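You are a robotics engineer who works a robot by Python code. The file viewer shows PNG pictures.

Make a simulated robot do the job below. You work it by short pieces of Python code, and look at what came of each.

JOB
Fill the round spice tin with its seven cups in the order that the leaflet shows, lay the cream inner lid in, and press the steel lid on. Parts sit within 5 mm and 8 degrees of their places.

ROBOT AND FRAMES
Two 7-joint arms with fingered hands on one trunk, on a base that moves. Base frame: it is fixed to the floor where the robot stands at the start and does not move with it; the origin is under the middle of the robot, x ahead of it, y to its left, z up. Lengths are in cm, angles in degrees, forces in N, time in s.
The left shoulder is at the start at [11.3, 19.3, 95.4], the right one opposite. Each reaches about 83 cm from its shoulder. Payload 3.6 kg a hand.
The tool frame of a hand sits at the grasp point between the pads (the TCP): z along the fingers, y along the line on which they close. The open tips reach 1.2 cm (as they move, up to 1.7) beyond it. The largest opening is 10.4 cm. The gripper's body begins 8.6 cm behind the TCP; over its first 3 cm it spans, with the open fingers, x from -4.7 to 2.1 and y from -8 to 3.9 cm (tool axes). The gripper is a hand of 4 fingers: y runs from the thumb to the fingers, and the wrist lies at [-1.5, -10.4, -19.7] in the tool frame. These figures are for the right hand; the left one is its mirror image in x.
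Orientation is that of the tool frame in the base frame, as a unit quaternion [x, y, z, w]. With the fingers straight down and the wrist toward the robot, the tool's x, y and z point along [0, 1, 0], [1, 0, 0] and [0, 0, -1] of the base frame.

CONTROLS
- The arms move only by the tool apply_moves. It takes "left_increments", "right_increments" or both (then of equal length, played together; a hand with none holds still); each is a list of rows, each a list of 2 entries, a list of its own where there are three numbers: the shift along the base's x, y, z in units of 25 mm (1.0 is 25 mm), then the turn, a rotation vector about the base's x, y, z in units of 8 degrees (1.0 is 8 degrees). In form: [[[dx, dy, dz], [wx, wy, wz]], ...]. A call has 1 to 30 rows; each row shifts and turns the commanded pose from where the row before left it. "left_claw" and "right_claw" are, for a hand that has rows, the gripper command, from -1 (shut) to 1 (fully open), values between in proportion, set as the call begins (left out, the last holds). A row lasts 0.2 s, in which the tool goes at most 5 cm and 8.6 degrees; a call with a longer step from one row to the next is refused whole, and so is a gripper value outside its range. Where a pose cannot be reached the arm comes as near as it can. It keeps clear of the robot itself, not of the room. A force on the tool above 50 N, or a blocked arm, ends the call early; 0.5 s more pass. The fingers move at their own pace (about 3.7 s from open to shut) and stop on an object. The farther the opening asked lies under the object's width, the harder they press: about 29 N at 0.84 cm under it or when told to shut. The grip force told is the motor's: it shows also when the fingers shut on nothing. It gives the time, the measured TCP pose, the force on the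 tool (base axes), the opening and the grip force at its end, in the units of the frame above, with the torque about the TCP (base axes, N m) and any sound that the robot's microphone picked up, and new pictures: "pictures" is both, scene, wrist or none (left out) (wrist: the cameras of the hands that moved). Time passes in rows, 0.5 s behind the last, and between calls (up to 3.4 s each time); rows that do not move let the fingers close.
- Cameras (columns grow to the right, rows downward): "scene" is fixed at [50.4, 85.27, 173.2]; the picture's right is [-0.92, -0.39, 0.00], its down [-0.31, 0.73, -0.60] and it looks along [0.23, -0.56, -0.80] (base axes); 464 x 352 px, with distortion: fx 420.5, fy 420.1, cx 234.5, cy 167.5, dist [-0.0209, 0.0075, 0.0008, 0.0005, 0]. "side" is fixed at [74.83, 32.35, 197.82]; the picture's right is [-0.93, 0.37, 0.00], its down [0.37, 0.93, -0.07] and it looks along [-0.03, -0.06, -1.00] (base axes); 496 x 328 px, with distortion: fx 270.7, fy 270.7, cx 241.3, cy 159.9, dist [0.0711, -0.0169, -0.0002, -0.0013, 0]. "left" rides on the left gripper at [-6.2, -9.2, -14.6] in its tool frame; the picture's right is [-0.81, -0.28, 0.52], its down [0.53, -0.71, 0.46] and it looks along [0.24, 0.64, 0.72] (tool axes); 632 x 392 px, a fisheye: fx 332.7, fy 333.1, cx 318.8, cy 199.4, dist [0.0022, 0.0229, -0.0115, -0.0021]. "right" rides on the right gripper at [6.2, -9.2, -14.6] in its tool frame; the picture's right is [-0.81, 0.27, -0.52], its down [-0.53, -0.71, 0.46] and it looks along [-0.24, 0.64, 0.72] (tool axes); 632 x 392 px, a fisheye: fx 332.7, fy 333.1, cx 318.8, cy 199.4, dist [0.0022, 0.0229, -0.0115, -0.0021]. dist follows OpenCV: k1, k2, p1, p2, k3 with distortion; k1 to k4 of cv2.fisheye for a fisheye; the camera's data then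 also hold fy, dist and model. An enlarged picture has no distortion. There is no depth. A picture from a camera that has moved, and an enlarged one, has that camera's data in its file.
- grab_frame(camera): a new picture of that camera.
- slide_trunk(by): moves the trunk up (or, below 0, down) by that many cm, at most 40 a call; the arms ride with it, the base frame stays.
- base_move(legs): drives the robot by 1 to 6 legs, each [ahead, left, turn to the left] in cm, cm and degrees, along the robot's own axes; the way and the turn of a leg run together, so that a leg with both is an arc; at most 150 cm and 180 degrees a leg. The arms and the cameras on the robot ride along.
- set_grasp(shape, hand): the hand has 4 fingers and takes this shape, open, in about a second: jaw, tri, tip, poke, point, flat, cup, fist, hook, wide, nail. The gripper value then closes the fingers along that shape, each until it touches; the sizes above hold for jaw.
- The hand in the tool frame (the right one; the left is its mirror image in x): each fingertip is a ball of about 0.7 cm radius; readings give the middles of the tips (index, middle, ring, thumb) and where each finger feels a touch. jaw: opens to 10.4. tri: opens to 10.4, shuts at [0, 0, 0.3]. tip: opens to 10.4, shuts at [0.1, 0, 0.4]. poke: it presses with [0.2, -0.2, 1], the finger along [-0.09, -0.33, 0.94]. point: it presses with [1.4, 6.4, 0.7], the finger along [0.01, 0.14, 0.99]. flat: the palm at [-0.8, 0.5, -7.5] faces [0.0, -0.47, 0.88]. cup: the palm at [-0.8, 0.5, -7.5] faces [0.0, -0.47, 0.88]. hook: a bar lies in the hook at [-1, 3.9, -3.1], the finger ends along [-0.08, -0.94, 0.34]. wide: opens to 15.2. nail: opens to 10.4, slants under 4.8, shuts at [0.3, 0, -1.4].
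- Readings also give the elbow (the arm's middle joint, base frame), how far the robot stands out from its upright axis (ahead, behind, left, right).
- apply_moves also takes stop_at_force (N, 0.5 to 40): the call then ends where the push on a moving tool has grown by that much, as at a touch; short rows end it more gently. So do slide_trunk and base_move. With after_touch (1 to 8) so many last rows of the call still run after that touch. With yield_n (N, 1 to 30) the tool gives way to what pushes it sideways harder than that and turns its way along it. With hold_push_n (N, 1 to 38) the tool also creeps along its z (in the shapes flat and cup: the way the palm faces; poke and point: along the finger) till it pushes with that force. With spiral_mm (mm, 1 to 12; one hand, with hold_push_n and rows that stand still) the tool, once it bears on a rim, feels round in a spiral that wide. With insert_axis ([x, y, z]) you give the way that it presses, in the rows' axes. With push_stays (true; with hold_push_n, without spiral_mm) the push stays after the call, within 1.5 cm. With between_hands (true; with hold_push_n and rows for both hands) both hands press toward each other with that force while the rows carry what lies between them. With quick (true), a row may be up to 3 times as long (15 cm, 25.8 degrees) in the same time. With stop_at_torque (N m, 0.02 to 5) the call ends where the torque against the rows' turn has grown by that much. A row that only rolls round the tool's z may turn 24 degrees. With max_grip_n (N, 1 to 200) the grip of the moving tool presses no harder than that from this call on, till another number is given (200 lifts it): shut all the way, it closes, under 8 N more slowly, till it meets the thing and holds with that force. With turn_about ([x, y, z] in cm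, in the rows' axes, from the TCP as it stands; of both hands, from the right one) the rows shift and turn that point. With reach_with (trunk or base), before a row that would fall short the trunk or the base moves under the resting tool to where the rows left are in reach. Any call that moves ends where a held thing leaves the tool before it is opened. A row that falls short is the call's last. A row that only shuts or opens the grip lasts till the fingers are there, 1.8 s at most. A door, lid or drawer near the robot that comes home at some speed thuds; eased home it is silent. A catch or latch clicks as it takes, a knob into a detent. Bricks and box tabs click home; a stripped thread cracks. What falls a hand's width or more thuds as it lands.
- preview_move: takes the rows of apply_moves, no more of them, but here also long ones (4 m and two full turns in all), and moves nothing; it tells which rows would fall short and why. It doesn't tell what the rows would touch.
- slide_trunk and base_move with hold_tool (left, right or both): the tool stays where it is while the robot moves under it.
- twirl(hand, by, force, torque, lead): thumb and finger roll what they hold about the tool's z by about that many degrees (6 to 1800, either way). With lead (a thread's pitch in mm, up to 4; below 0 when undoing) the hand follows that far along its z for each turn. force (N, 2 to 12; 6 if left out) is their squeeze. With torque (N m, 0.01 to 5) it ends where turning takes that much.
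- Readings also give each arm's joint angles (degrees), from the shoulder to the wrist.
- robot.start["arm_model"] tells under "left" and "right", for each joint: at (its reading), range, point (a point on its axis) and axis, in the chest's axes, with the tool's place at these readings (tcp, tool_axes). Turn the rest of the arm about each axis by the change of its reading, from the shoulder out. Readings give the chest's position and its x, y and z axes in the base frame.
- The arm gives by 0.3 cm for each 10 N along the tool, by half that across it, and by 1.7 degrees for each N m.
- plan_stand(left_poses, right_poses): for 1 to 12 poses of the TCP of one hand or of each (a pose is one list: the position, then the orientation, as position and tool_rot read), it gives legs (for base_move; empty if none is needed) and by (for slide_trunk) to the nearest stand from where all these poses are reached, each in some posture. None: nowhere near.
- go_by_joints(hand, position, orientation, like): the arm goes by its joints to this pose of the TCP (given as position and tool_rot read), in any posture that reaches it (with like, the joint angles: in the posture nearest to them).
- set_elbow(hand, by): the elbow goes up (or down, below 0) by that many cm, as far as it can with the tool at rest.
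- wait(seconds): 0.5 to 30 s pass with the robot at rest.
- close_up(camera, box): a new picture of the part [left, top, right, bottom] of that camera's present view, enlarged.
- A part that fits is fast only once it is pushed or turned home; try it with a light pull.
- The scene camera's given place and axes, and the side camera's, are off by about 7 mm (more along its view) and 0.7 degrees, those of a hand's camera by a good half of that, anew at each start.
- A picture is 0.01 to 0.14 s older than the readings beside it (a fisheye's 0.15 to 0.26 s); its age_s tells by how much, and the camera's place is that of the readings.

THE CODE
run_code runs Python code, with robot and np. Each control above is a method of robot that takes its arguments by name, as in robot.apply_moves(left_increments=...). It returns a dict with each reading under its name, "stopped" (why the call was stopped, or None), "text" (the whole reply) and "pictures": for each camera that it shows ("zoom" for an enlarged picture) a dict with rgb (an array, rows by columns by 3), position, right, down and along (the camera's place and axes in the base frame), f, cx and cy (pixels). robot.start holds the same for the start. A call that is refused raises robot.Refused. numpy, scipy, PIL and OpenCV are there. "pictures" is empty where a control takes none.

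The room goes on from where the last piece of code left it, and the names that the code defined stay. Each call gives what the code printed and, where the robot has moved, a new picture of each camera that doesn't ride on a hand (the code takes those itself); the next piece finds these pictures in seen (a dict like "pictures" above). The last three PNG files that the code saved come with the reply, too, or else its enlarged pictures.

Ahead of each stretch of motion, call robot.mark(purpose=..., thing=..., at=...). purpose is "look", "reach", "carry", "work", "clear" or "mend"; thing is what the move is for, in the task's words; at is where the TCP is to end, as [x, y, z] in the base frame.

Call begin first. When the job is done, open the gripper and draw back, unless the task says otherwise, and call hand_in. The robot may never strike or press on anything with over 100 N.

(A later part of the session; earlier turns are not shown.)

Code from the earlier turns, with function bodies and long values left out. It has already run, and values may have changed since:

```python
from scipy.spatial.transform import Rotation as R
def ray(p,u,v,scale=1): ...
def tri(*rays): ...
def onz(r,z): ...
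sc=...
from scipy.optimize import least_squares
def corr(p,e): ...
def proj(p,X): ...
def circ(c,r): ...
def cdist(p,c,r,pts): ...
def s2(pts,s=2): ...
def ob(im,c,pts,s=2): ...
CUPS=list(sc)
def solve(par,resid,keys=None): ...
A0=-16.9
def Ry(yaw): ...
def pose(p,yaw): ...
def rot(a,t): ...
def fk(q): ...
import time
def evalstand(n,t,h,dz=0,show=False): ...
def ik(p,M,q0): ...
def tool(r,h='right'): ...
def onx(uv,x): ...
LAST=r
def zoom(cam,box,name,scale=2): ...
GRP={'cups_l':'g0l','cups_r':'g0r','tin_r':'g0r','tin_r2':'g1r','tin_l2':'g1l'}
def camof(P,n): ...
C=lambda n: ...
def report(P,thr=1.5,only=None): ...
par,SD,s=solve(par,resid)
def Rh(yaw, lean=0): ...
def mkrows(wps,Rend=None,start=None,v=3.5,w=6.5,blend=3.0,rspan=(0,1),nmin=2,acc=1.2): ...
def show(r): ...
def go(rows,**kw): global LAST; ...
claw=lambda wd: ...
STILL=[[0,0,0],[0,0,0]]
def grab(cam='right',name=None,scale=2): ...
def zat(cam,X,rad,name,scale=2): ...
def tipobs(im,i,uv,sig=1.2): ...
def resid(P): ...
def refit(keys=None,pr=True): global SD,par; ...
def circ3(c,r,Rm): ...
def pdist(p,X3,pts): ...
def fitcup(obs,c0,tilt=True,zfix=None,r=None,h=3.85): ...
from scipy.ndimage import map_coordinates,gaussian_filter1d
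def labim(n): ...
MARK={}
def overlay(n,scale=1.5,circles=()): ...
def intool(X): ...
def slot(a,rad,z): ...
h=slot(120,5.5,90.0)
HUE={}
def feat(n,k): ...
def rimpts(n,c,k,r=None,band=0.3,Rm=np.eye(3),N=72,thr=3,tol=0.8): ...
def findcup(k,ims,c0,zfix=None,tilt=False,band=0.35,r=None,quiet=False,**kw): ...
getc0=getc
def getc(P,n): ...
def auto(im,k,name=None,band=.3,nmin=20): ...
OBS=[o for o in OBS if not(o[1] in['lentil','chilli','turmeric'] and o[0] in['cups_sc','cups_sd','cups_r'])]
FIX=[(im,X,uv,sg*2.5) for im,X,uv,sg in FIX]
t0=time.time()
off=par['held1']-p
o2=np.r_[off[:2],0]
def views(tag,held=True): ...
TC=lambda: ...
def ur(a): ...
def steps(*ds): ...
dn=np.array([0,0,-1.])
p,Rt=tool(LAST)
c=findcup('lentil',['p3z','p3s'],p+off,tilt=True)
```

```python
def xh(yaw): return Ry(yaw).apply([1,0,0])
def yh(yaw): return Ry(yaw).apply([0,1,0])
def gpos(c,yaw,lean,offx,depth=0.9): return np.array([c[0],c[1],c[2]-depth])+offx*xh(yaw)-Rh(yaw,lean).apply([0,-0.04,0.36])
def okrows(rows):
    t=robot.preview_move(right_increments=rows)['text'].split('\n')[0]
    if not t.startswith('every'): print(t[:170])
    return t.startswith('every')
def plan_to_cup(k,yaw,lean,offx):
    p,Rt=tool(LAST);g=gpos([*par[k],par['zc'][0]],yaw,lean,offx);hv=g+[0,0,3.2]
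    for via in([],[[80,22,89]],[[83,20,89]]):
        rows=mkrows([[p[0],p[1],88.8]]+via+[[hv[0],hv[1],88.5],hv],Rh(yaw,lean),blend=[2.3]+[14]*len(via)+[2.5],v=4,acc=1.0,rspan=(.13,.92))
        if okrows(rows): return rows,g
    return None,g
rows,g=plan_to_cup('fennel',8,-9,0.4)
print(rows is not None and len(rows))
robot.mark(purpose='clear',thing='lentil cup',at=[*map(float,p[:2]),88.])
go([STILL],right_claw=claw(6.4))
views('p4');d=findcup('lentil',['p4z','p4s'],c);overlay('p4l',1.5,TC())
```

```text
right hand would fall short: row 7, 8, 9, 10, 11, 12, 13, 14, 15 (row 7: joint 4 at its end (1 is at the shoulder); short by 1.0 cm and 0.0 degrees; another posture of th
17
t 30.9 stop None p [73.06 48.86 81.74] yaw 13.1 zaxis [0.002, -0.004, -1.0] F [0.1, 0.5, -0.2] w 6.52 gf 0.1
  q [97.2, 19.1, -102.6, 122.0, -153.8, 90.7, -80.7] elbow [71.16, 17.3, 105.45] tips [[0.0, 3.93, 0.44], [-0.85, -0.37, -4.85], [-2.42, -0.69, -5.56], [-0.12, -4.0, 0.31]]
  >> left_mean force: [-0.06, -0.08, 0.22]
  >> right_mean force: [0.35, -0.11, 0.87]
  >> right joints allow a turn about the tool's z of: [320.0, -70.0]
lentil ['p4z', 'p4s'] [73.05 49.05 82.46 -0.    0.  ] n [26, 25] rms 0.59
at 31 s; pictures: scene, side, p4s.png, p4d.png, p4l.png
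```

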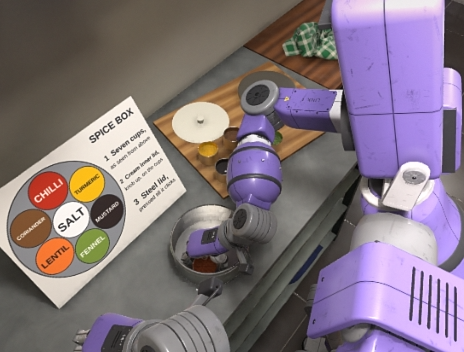

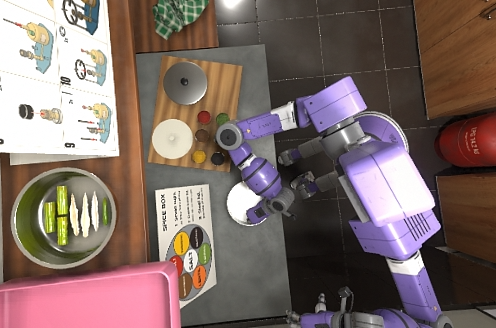

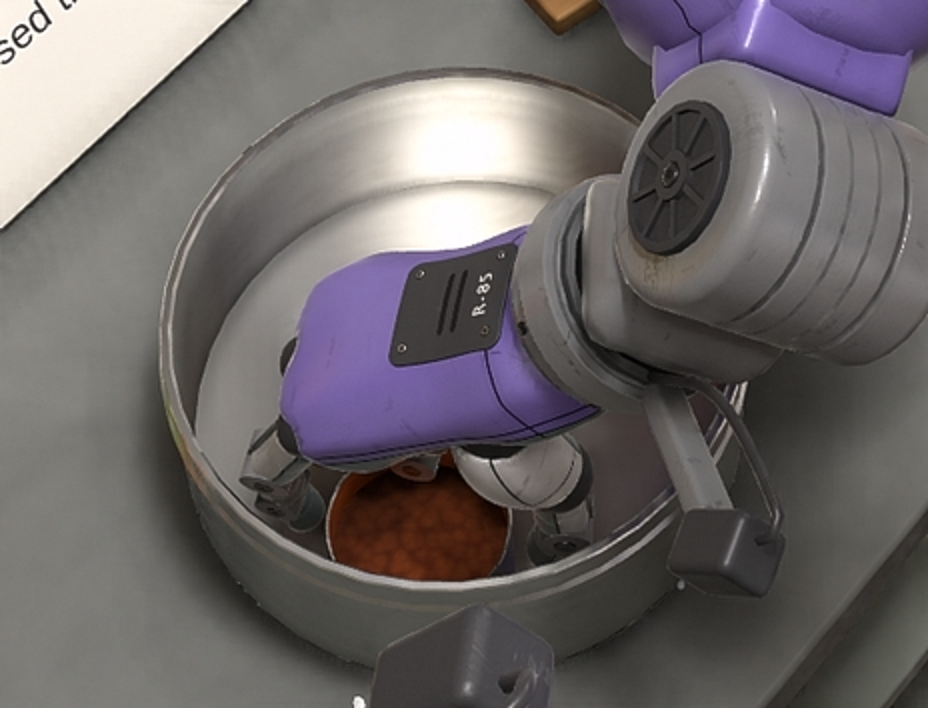

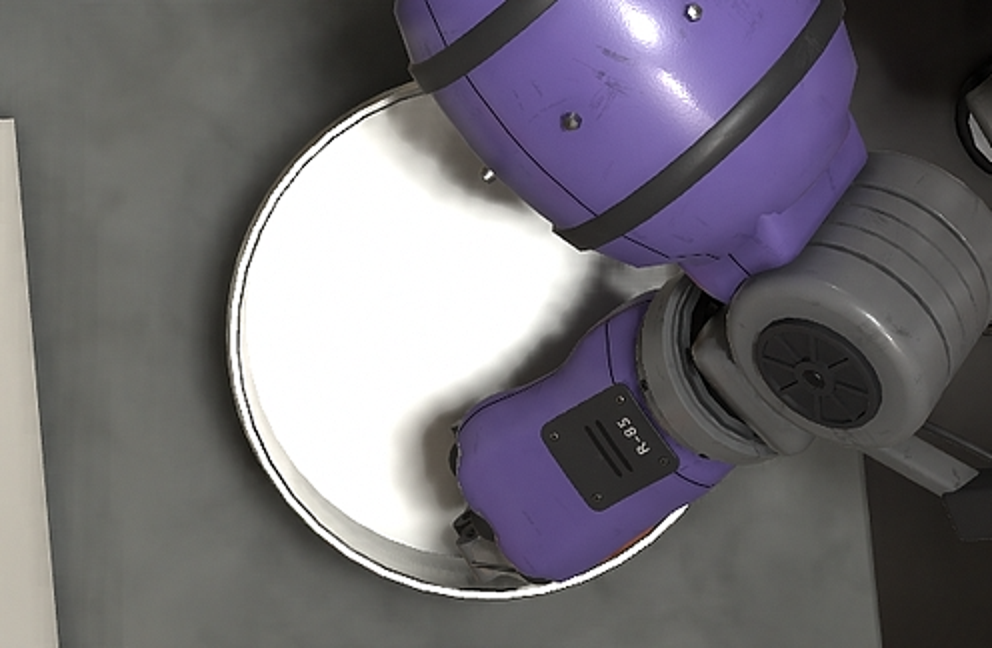

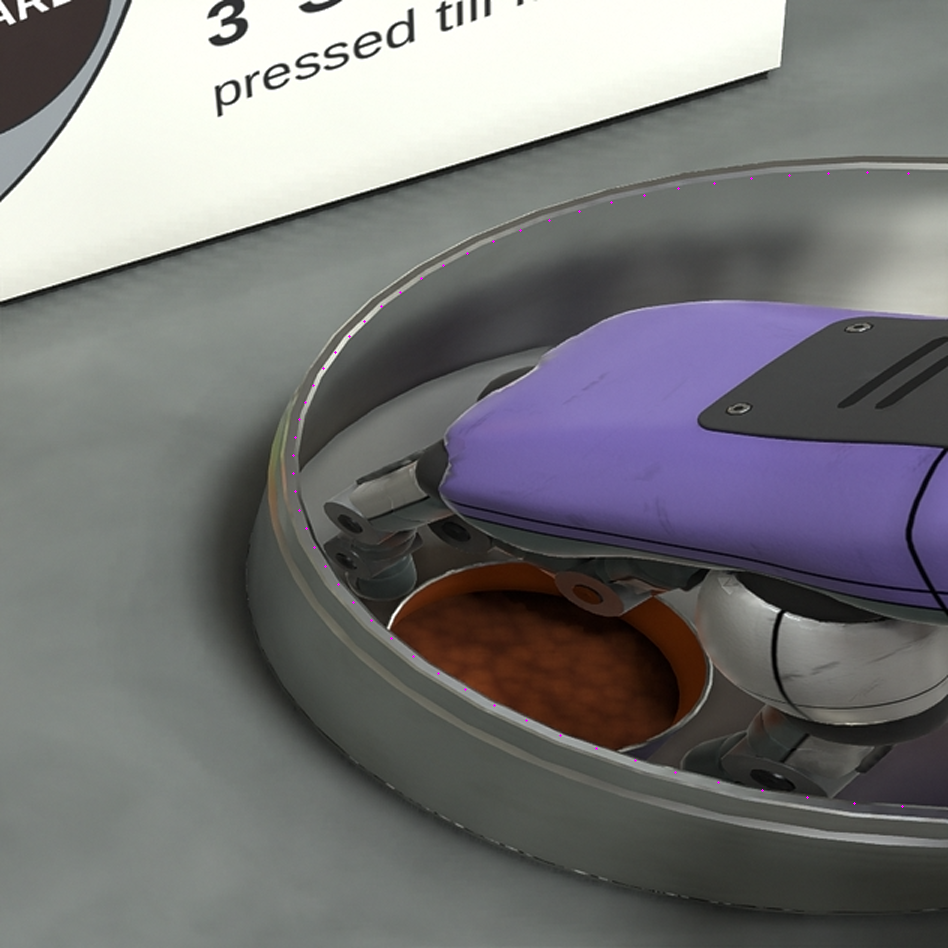

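```python
def to_cup(k,yaw,lean,offx):
    rows,g=plan_to_cup(k,yaw,lean,offx)
    if rows is None: return None
    robot.mark(purpose='reach',thing=k+' cup',at=list(map(float,g)))
    go(rows);return look_cup(k,[*par[k],par['zc'][0]],k[:3]+'a')
def look_cup(k,c0,tag,tilt=False,free=False):
    zat('right',c0[:3],6,tag+'z',1);zat('scene',c0[:3],7,tag+'s',1)
    if free: c=findcup(k,[tag+'z',tag+'s'],c0,tilt=tilt)
    else:
        findcup(k,[tag+'s'],c0,zfix=par['zc'][0]);c=findcup(k,[tag+'z'],c0,zfix=par['zc'][0])
    print('in tool',intool(c));overlay(tag+'z',1);overlay(tag+'s',1.5);return c
c=to_cup('fennel',8,-9,0.4)
zoom('scene',[160,195,262,290],'t1s');zoom('side',[215,174,285,230],'t1d')
d=findcup('lentil',['t1s','t1d'],[73.05,49.1,82.5]);print(np.linalg.norm(d[:2]-par['tin']))
overlay('fenaz',1);overlay('fenas',1.5);overlay('t1d',2,TC())
```

```text
right hand would fall short: row 7, 8, 9, 10, 11, 12, 13, 14, 15 (row 7: joint 4 at its end (1 is at the shoulder); short by 1.0 cm and 0.0 degrees; another posture of th
t 34.8 stop None p [71.61  6.65 85.88] yaw 8.1 zaxis [-0.025, 0.156, -0.987] F [-0.7, -0.6, -0.7] w 6.53 gf 0.2
  q [97.9, 108.1, -100.4, 127.5, -113.6, 25.7, -150.9] elbow [38.25, -8.01, 119.03] tips [[0.0, 3.93, 0.44], [-0.92, -0.32, -4.74], [-2.42, -0.69, -5.56], [-0.12, -4.0, 0.31]]
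  >> right joints allow a turn about the tool's z of: [340.0, 0.0]
fennel ['fenas'] [71.54  6.33 83.22 -0.   -0.  ] n [72] rms 0.43
fennel ['fenaz'] [71.61  6.43 83.23 -0.   -0.  ] n [40] rms 0.96
in tool [-0.64 -0.02  2.59]
lentil ['t1s', 't1d'] [73.03 49.15 82.51  0.   -0.  ] n [49, 70] rms 0.47
6.000454946835185
at 35 s; pictures: scene, side, fenaz.png, fenas.png, t1d.png
```

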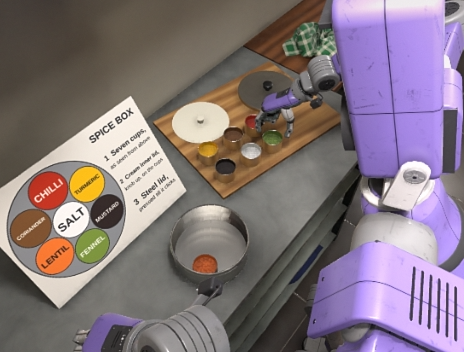

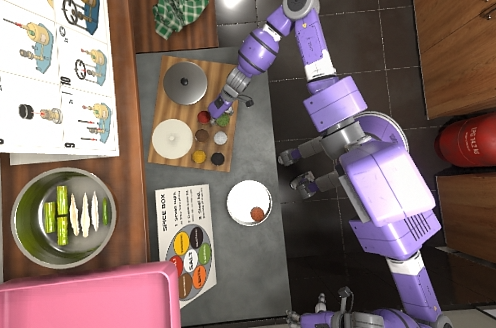

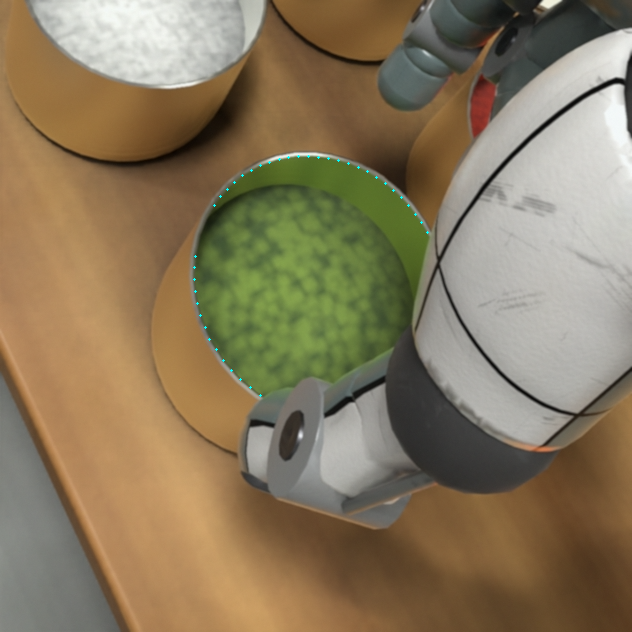

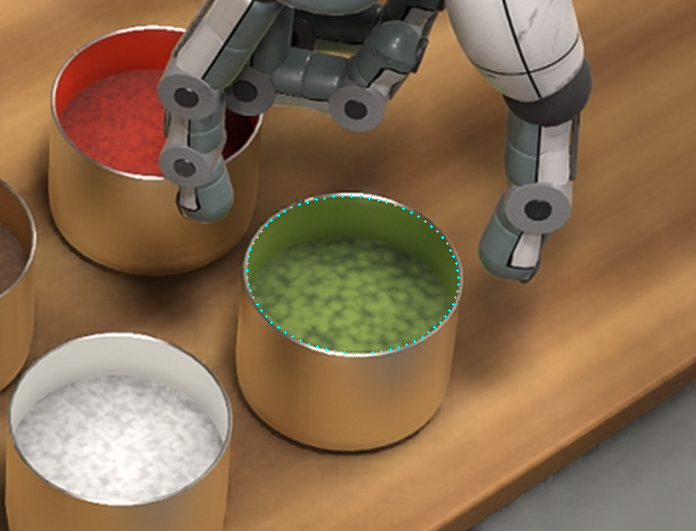

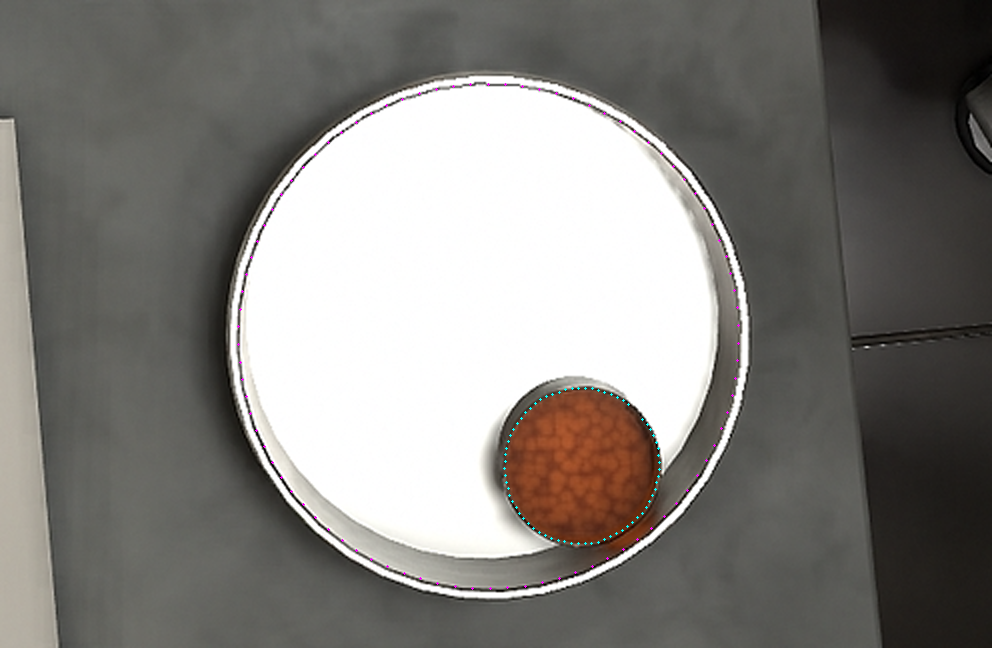

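```python
PL={'lentil':d[:3]};ZR=82.52
def grip_cup(k,c,yaw,lean,offx,N=7,depth=0.85):
    g=gpos(c,yaw,lean,offx,depth)
    go(mkrows([g+[0,0,1.8],g],Rh(yaw,lean),blend=.5,v=1.2,acc=.6),right_claw=claw(6.95),stop_at_force=6)
    c2=look_cup(k,c,k[:3]+'b')
    if c2 is None or np.linalg.norm(c2[:2]-c[:2])>0.25 or len(MARK[k[:3]+'bz'][k])<22 or LAST['stopped']: print('CHECK');return None
    go([STILL],right_claw=-1,max_grip_n=N)
    return look_cup(k,c2,k[:3]+'c',tilt=True,free=True)
c=grip_cup('fennel',c,8,-9,0.45)
```

```text
t 36.4 stop None p [71.57  6.93 82.74] yaw 8.1 zaxis [-0.025, 0.156, -0.987] F [0.1, 0.3, -0.6] w 6.96 gf 0.1
  q [98.0, 104.8, -106.4, 125.1, -123.8, 21.5, -143.0] elbow [39.69, -8.35, 118.03] tips [[0.02, 4.15, 0.41], [-0.92, -0.32, -4.74], [-2.42, -0.69, -5.56], [-0.04, -4.21, 0.34]]
  >> right joints allow a turn about the tool's z of: [340.0, 0.0]
fennel ['fenbs'] [71.53  6.35 83.22 -0.   -0.  ] n [66] rms 0.52
fennel ['fenbz'] [71.46  6.27 83.22 -0.    0.  ] n [38] rms 0.40
in tool [-0.55 -0.2  -0.58]
t 37.9 stop None p [71.55  6.93 82.75] yaw 8.1 zaxis [-0.025, 0.156, -0.987] F [0.6, -0.4, 0.1] w 5.11 gf 7.0
  q [98.0, 104.9, -106.4, 125.1, -123.8, 21.5, -142.9] elbow [39.69, -8.35, 118.03] tips [[0.02, 3.09, 0.4], [-0.93, -0.37, -5.16], [-2.48, -0.71, -5.99], [-0.05, -3.48, 0.22]]
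  >> left_mean force: [0.14, 0.01, 0.05]
  >> right_mean force: [0.15, -0.1, 0.15]
  >> right_touch: [[-0.08, 2.69, 0.36], -, -, [-0.03, -3.06, 0.31]]
  >> right joints allow a turn about the tool's z of: [340.0, 0.0]
fennel ['fencz', 'fencs'] [71.54  6.26 83.23 -0.17 -0.67] n [35, 63] rms 1.11
in tool [-0.58 -0.1  -0.57]
at 38 s; pictures: scene, side, fenbs.png, fencz.png, fencs.png
```

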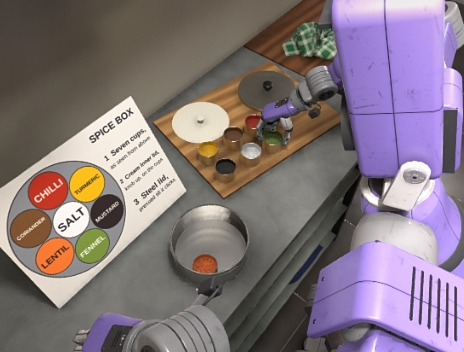

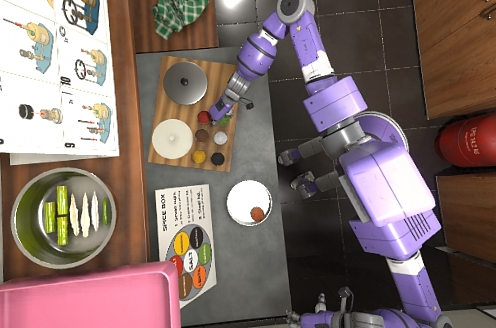

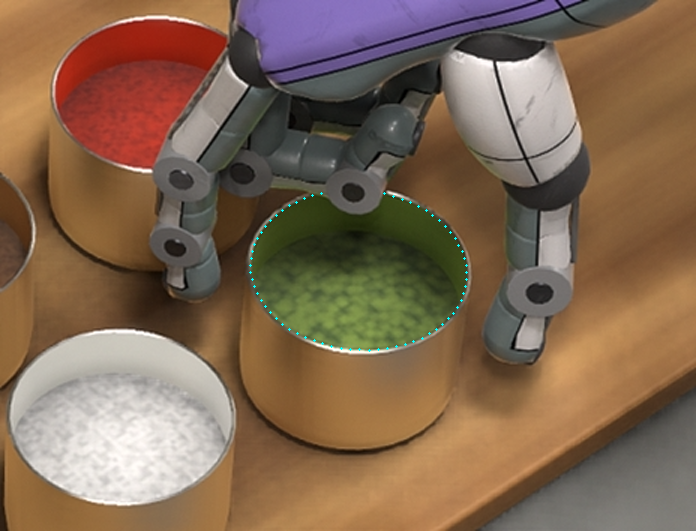

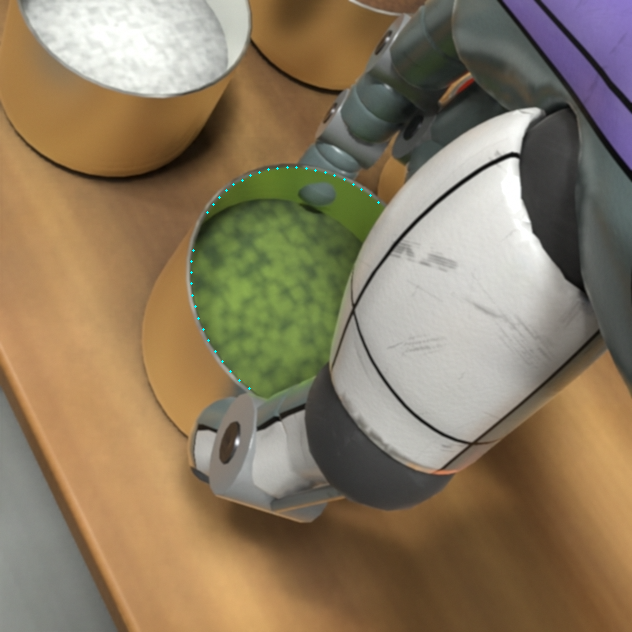

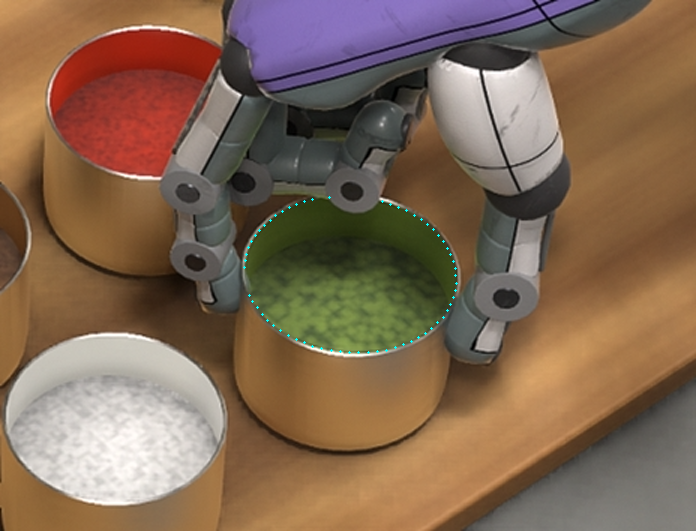

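```python
robot.mark(purpose='carry',thing='fennel cup',at=list(map(float,slot(180,6.6,82))))
ct=intool(c);p,Rt=tool(LAST)
go(mkrows([p+[0,0,1.6]],v=.8,acc=.5))
p,Rt=tool(LAST);c=look_cup('fennel',p+Rt.apply(ct),'fend',tilt=True,free=True)
```

```text
t 39.1 stop None p [71.42  6.9  84.33] yaw 8.1 zaxis [-0.025, 0.156, -0.987] F [0.4, 0.1, -1.4] w 5.07 gf 6.4
  q [99.6, 106.8, -104.7, 126.7, -118.4, 24.1, -147.6] elbow [38.44, -8.14, 118.28] tips [[0.02, 3.09, 0.4], [-0.93, -0.2, -5.73], [-2.48, -0.44, -6.66], [-0.05, -3.48, 0.22]]
  >> right_touch: [[-0.13, 2.75, 0.42], -, -, [-0.12, -3.07, 0.29]]
  >> right joints allow a turn about the tool's z of: [340.0, 0.0]
fennel ['fendz', 'fends'] [71.46  6.33 84.88  0.29  0.48] n [36, 70] rms 0.34
in tool [-0.47 -0.04 -0.63]
at 39 s; pictures: scene, side, fendz.png, fends.png
```

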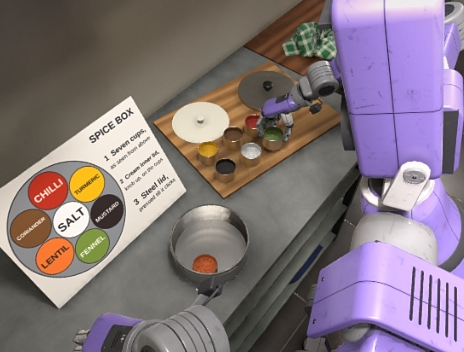

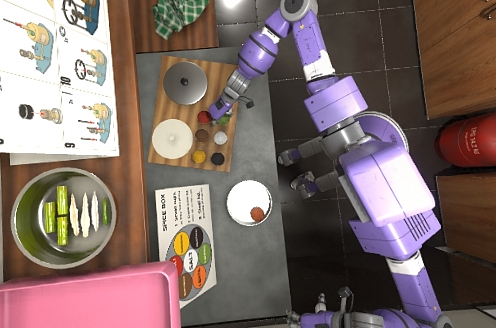

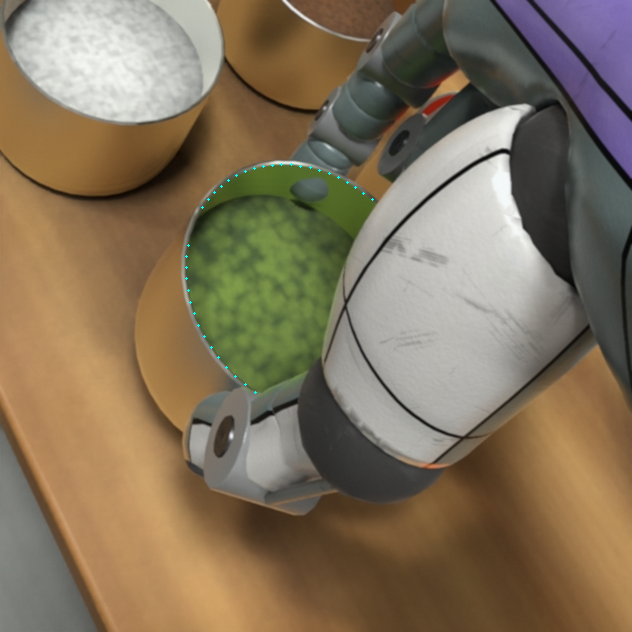

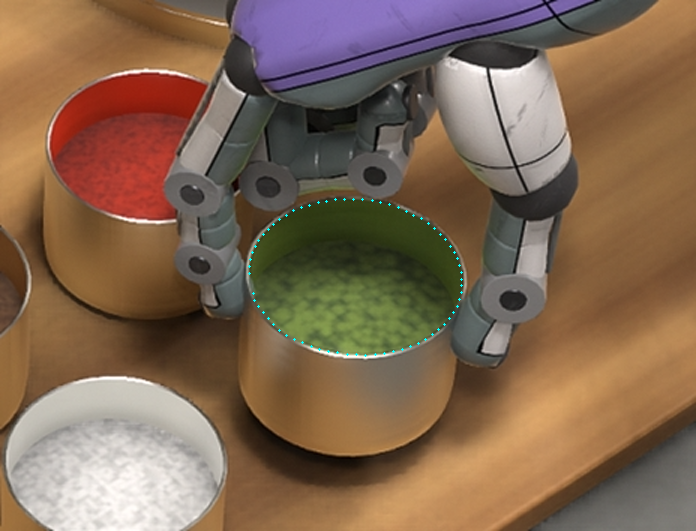

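```python
def carry(k,c,target,yaw,lean):
    global CT
    CT=intool(c);p,Rt=tool(LAST);Re=Rh(yaw,lean);h=np.array(target)-Re.apply(CT)
    for via in([],[[80,21,91.5]],[[83,22,91.5]]):
        rows=mkrows([[p[0],p[1],91.3]]+via+[[h[0],h[1],92],h],Re,blend=[3]+[14]*len(via)+[2],v=3.2,acc=.7,rspan=(.17,.85))
        if okrows(rows): break
    else: return None
    robot.mark(purpose='carry',thing=k+' cup',at=[float(h[0]),float(h[1]),82.])
    go(rows);return held(k,k[:3]+'e')
def polar(c):
    d=np.array(c[:2])-par['tin'];return 'rad %.2f ang %.1f'%(np.linalg.norm(d),(np.degrees(np.arctan2(d[1],d[0]))-A0)%360)
def held(k,tag):
    views(tag);p,Rt=tool(LAST);zat('right',p,6,tag+'y',1)
    c=findcup(k,[tag+'y',tag+'s'],p+Rt.apply(CT),tilt=True);print('in tool',intool(c),polar(c))
    for im in 'ysld':
        d=findcup(k,[tag+im],c,zfix=c[2],band=.2)
    for n,q in PL.items():
        print('  dist to',n,'%.2f'%np.linalg.norm(c[:2]-q[:2]))
    overlay(tag+'z',1.5,TC());overlay(tag+'s',2,TC());overlay(tag+'l',1.5,TC());return c
c=carry('fennel',c,slot(184,5.3,87.7),A0+90,-9)
```

```text
t 43.5 stop None p [68.75 44.56 87.23] yaw 72.7 zaxis [-0.149, 0.051, -0.987] F [0.1, -0.5, -0.4] w 5.05 gf 7.2
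  q [99.6, 45.1, -92.2, 128.6, -113.5, 48.3, -159.2] elbow [66.62, 4.53, 108.99] tips [[0.02, 3.09, 0.4], [-0.93, -0.2, -5.73], [-2.48, -0.44, -6.66], [-0.05, -3.48, 0.22]]
  >> right_touch: [[-0.09, 2.72, 0.42], -, -, [-0.08, -3.03, 0.31]]
  >> right joints allow a turn about the tool's z of: [340.0, 0.0]
fennel ['feney', 'fenes'] [69.13 44.4  87.87 -0.7   0.35] n [37, 42] rms 0.69
in tool [-0.31 -0.03 -0.7 ] rad 5.36 ang 185.1
fennel ['feney'] [69.15 44.4  87.87 -0.    0.  ] n [36] rms 0.51
fennel ['fenes'] [69.05 44.4  87.87 -0.    0.  ] n [43] rms 0.41
fennel not found
fennel ['fened'] [69.09 44.37 87.87 -0.   -0.  ] n [19] rms 0.46
  dist to lentil 6.15
at 43 s; pictures: scene, side, fenez.png, fenes.png, fenel.png
```

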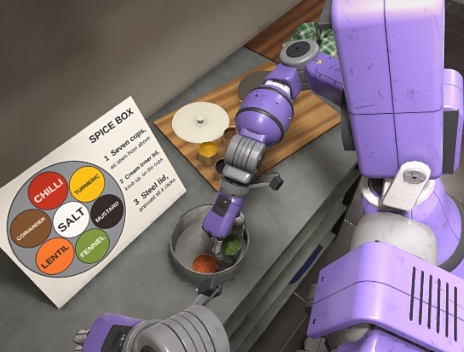

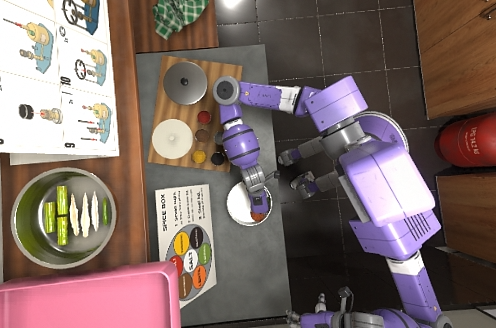

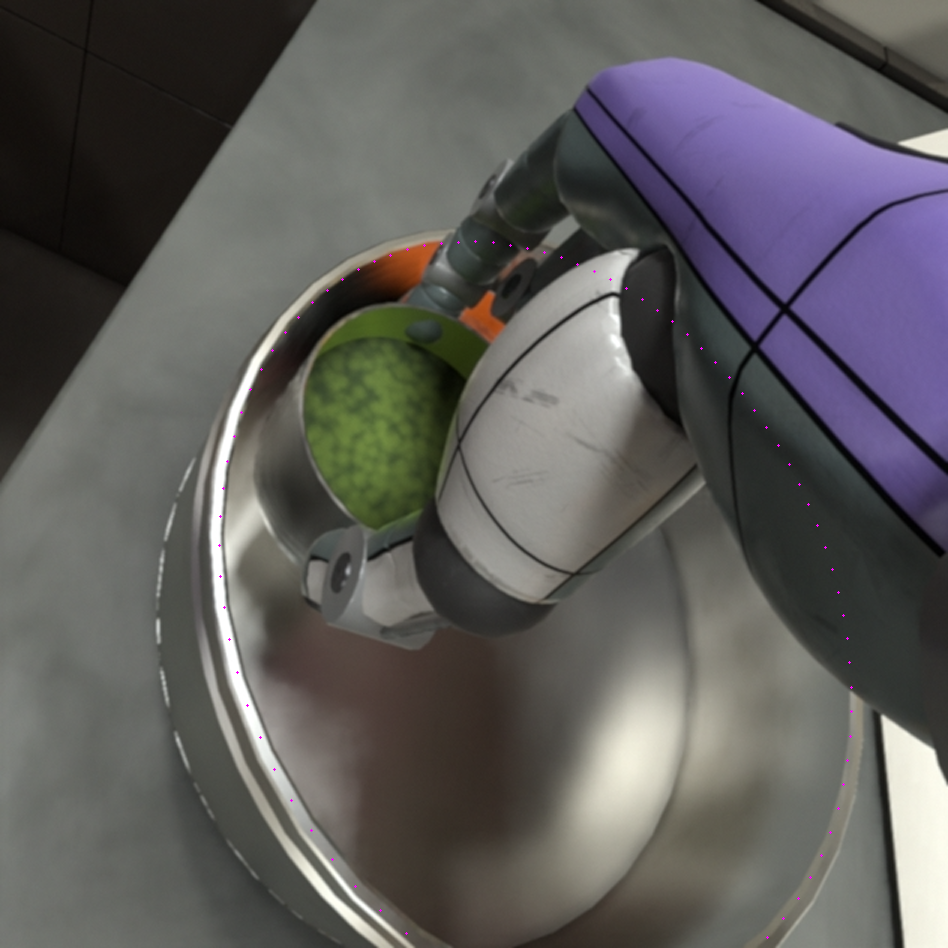

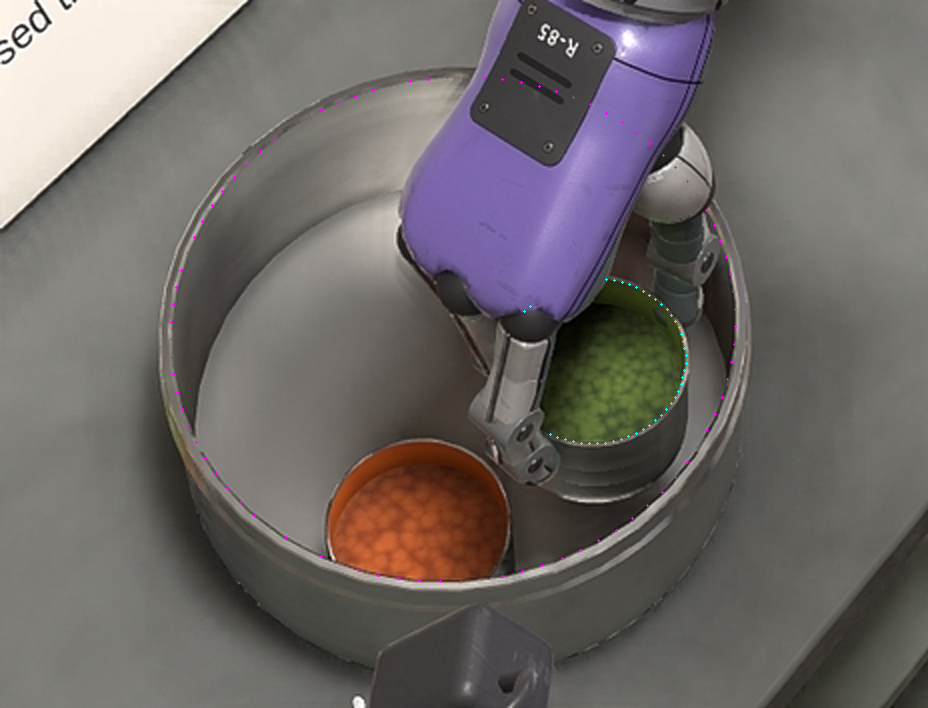

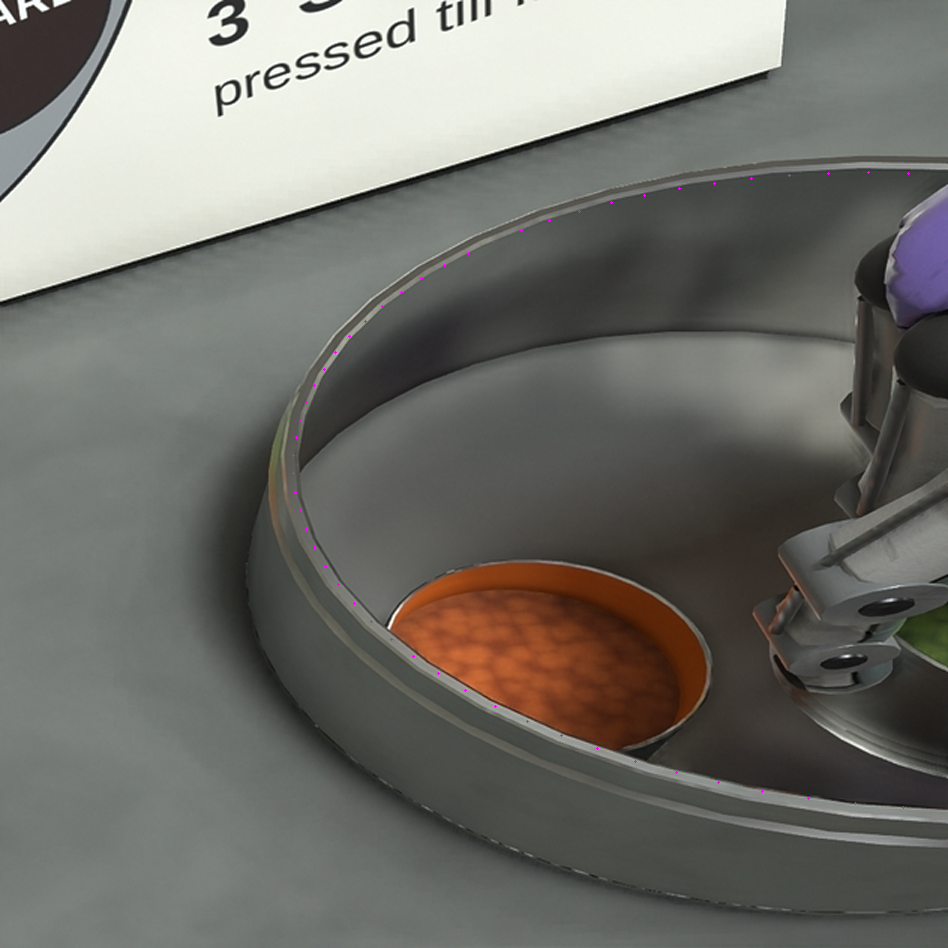

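```python
def clearance(cw,target,yaw,lean):
    ct=intool(cw);Re=Rh(yaw,lean);p=np.array(target)-Re.apply(ct);tp=LAST['right_fingertips']
    for n,t,r in[('index',tp[0],.72),('thumb',tp[3],.82),('index open',[0,3.85,.44],.72),('thumb open',[-.1,-3.9,.3],.82),('iDIP open',[.15,4.1,-1.2],.9),('iPIP open',[.5,4.0,-3.3],1.),('tIP open',[0,-4.6,-1.7],1.05),('tprox',[0,-4.6,-3.1],.9)]:
        X=p+Re.apply(t)
        print('  ',n,'wall %.2f'%(par['ri'][0]-np.linalg.norm(X[:2]-par['tin'])-r),{k:round(float(np.linalg.norm(X[:2]-q[:2])-2.9-r),2) for k,q in PL.items() if np.linalg.norm(X[:2]-q[:2])<4.6 and t[2]>0})
c=np.array([69.07,44.39,87.87])
for yw in(90,93): print(yw);clearance(c,slot(180,5.98,ZR),A0+yw,-9)
```

```text
90
   index wall 1.03 {'lentil': 0.38}
   thumb wall 0.90 {}
   index open wall 0.68 {'lentil': 0.04}
   thumb open wall 0.72 {}
   iDIP open wall 0.46 {}
   iPIP open wall 0.40 {}
   tIP open wall 0.28 {}
   tprox wall 0.60 {}
93
   index wall 0.90 {'lentil': 0.54}
   thumb wall 1.05 {}
   index open wall 0.52 {'lentil': 0.24}
   thumb open wall 0.89 {}
   iDIP open wall 0.29 {}
   iPIP open wall 0.23 {}
   tIP open wall 0.47 {}
   tprox wall 0.80 {}
at 43 s; pictures: none, as the robot has not moved
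```

```python
def lower(k,cw,wps,yaw,lean,tag,v=1.1,F=4):
    global CT
    CT=intool(cw);Re=Rh(yaw,lean)
    rows=mkrows([np.array(w)-Re.apply(CT) for w in wps],Re,blend=.6,v=v,acc=.45,rspan=(0,.5))
    if not okrows(rows): return None
    go(rows,stop_at_force=F);return held(k,tag)
c=lower('fennel',c,[slot(183,5.7,86.3),slot(180.5,5.9,83.0)],A0+92.5,-9,'fenf')
```

```text
t 46.1 stop None p [68.61 45.17 82.29] yaw 75.9 zaxis [-0.154, 0.039, -0.987] F [-0.2, 0.7, -1.0] w 5.04 gf 6.6
  q [94.5, 42.6, -95.3, 122.8, -116.0, 44.0, -165.6] elbow [66.47, 5.41, 106.89] tips [[-0.02, 3.22, 0.31], [-0.93, -0.2, -5.73], [-2.48, -0.44, -6.66], [0.16, -3.49, 0.27]]
  >> right_touch: [[-0.04, 2.77, 0.36], -, -, [0.0, -2.88, 0.34]]
  >> right joints allow a turn about the tool's z of: [350.0, 0.0]
fennel ['fenfy', 'fenfs'] [68.96 44.91 82.91  0.07  0.98] n [35, 27] rms 0.88
in tool [-0.3  -0.16 -0.68] rad 5.65 ang 180.3
fennel ['fenfy'] [68.97 44.92 82.91 -0.    0.  ] n [36] rms 0.46
fennel ['fenfs'] [68.76 44.94 82.91 -0.   -0.  ] n [29] rms 0.42
fennel ['fenfl'] [69.22 45.   82.91 -0.   -0.  ] n [6] rms 1.47
fennel ['fenfd'] [68.85 44.91 82.91  0.    0.  ] n [19] rms 0.43
  dist to lentil 5.88
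at 46 s; pictures: scene, side, fenfz.png, fenfs.png, fenfl.png
```

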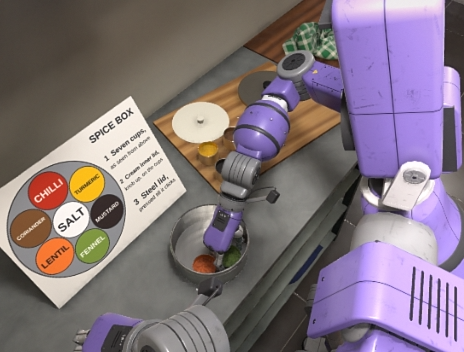

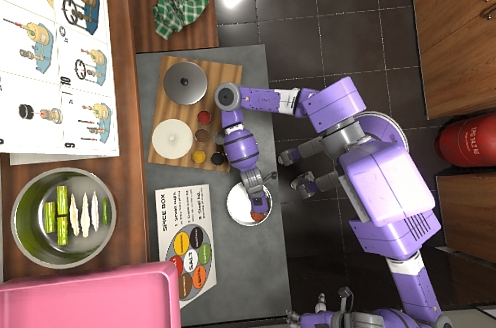

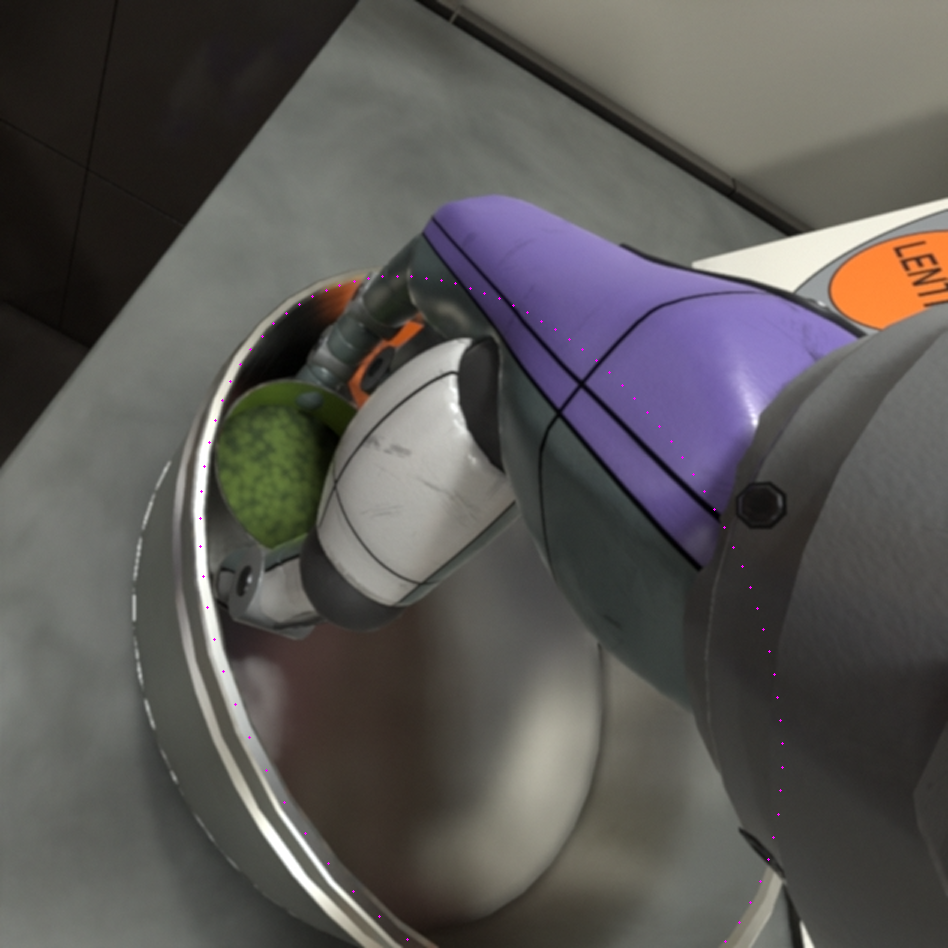

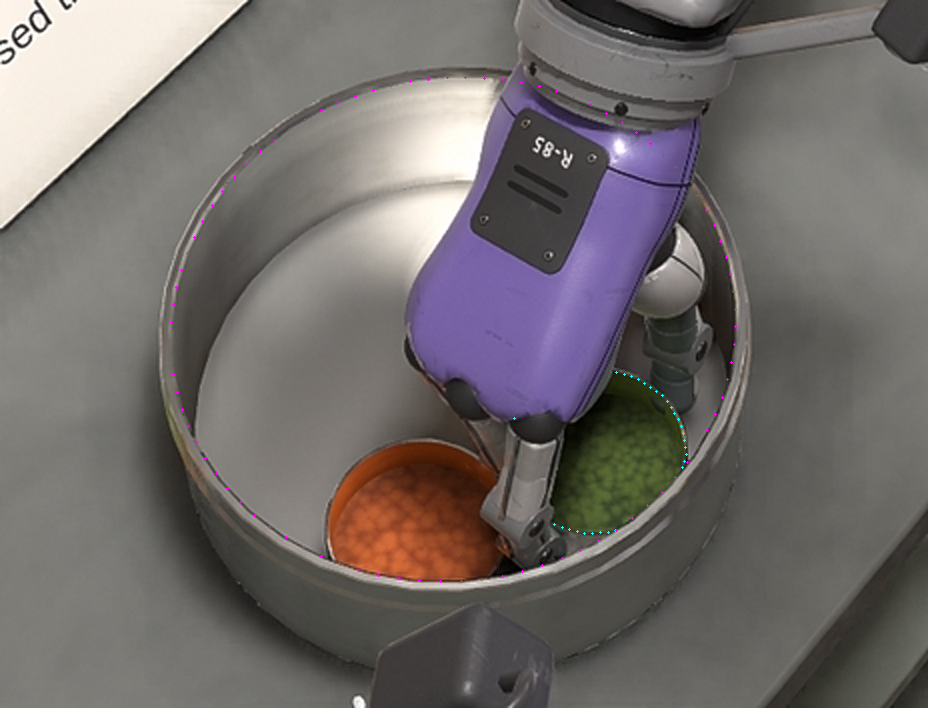

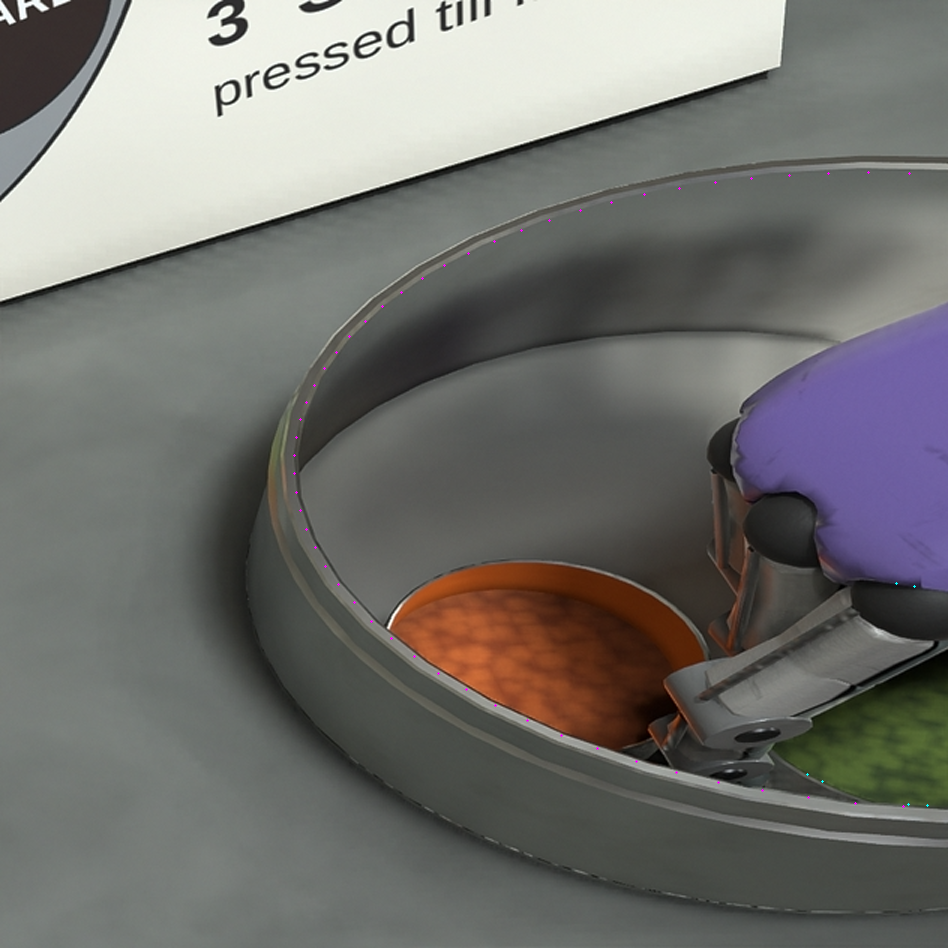

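```python
dd=slot(180,6.03,0)-np.array([68.79,44.93,0]);print(dd)
go(steps(dd*.5+dn*.12,dd*.5+dn*.13,dn*.13,dn*.1),stop_at_force=2.5)
c=held('fennel','feng')
```

```text
[-0.19  0.13  0.  ]
t 47.1 stop None p [68.27 45.4  82.01] yaw 75.9 zaxis [-0.152, 0.041, -0.988] F [-0.8, 0.1, 1.2] w 5.04 gf 7.3
  q [94.0, 42.2, -95.4, 122.6, -116.9, 43.9, -165.2] elbow [66.59, 6.01, 106.58] tips [[0.02, 3.08, 0.47], [-0.93, -0.2, -5.73], [-2.48, -0.44, -6.66], [0.04, -3.55, 0.32]]
  >> right_touch: [[-0.13, 2.68, 0.33], -, -, [-0.17, -2.98, 0.33]]
  >> right joints allow a turn about the tool's z of: [350.0, 0.0]
fennel ['fengy', 'fengs'] [68.84 45.13 82.7  -1.46 -0.15] n [27, 22] rms 0.82
in tool [-0.5  -0.13 -0.78] rad 5.83 ang 178.7
fennel ['fengy'] [68.87 45.11 82.7  -0.    0.  ] n [28] rms 0.77
fennel ['fengs'] [68.62 45.16 82.7  -0.    0.  ] n [24] rms 0.32
fennel ['fengl'] [68.89 45.17 82.7   0.    0.  ] n [5] rms 1.08
fennel ['fengd'] [68.71 45.05 82.7   0.    0.  ] n [19] rms 0.47
  dist to lentil 5.82
at 47 s; pictures: scene, side, fengz.png, fengs.png, fengl.png
```

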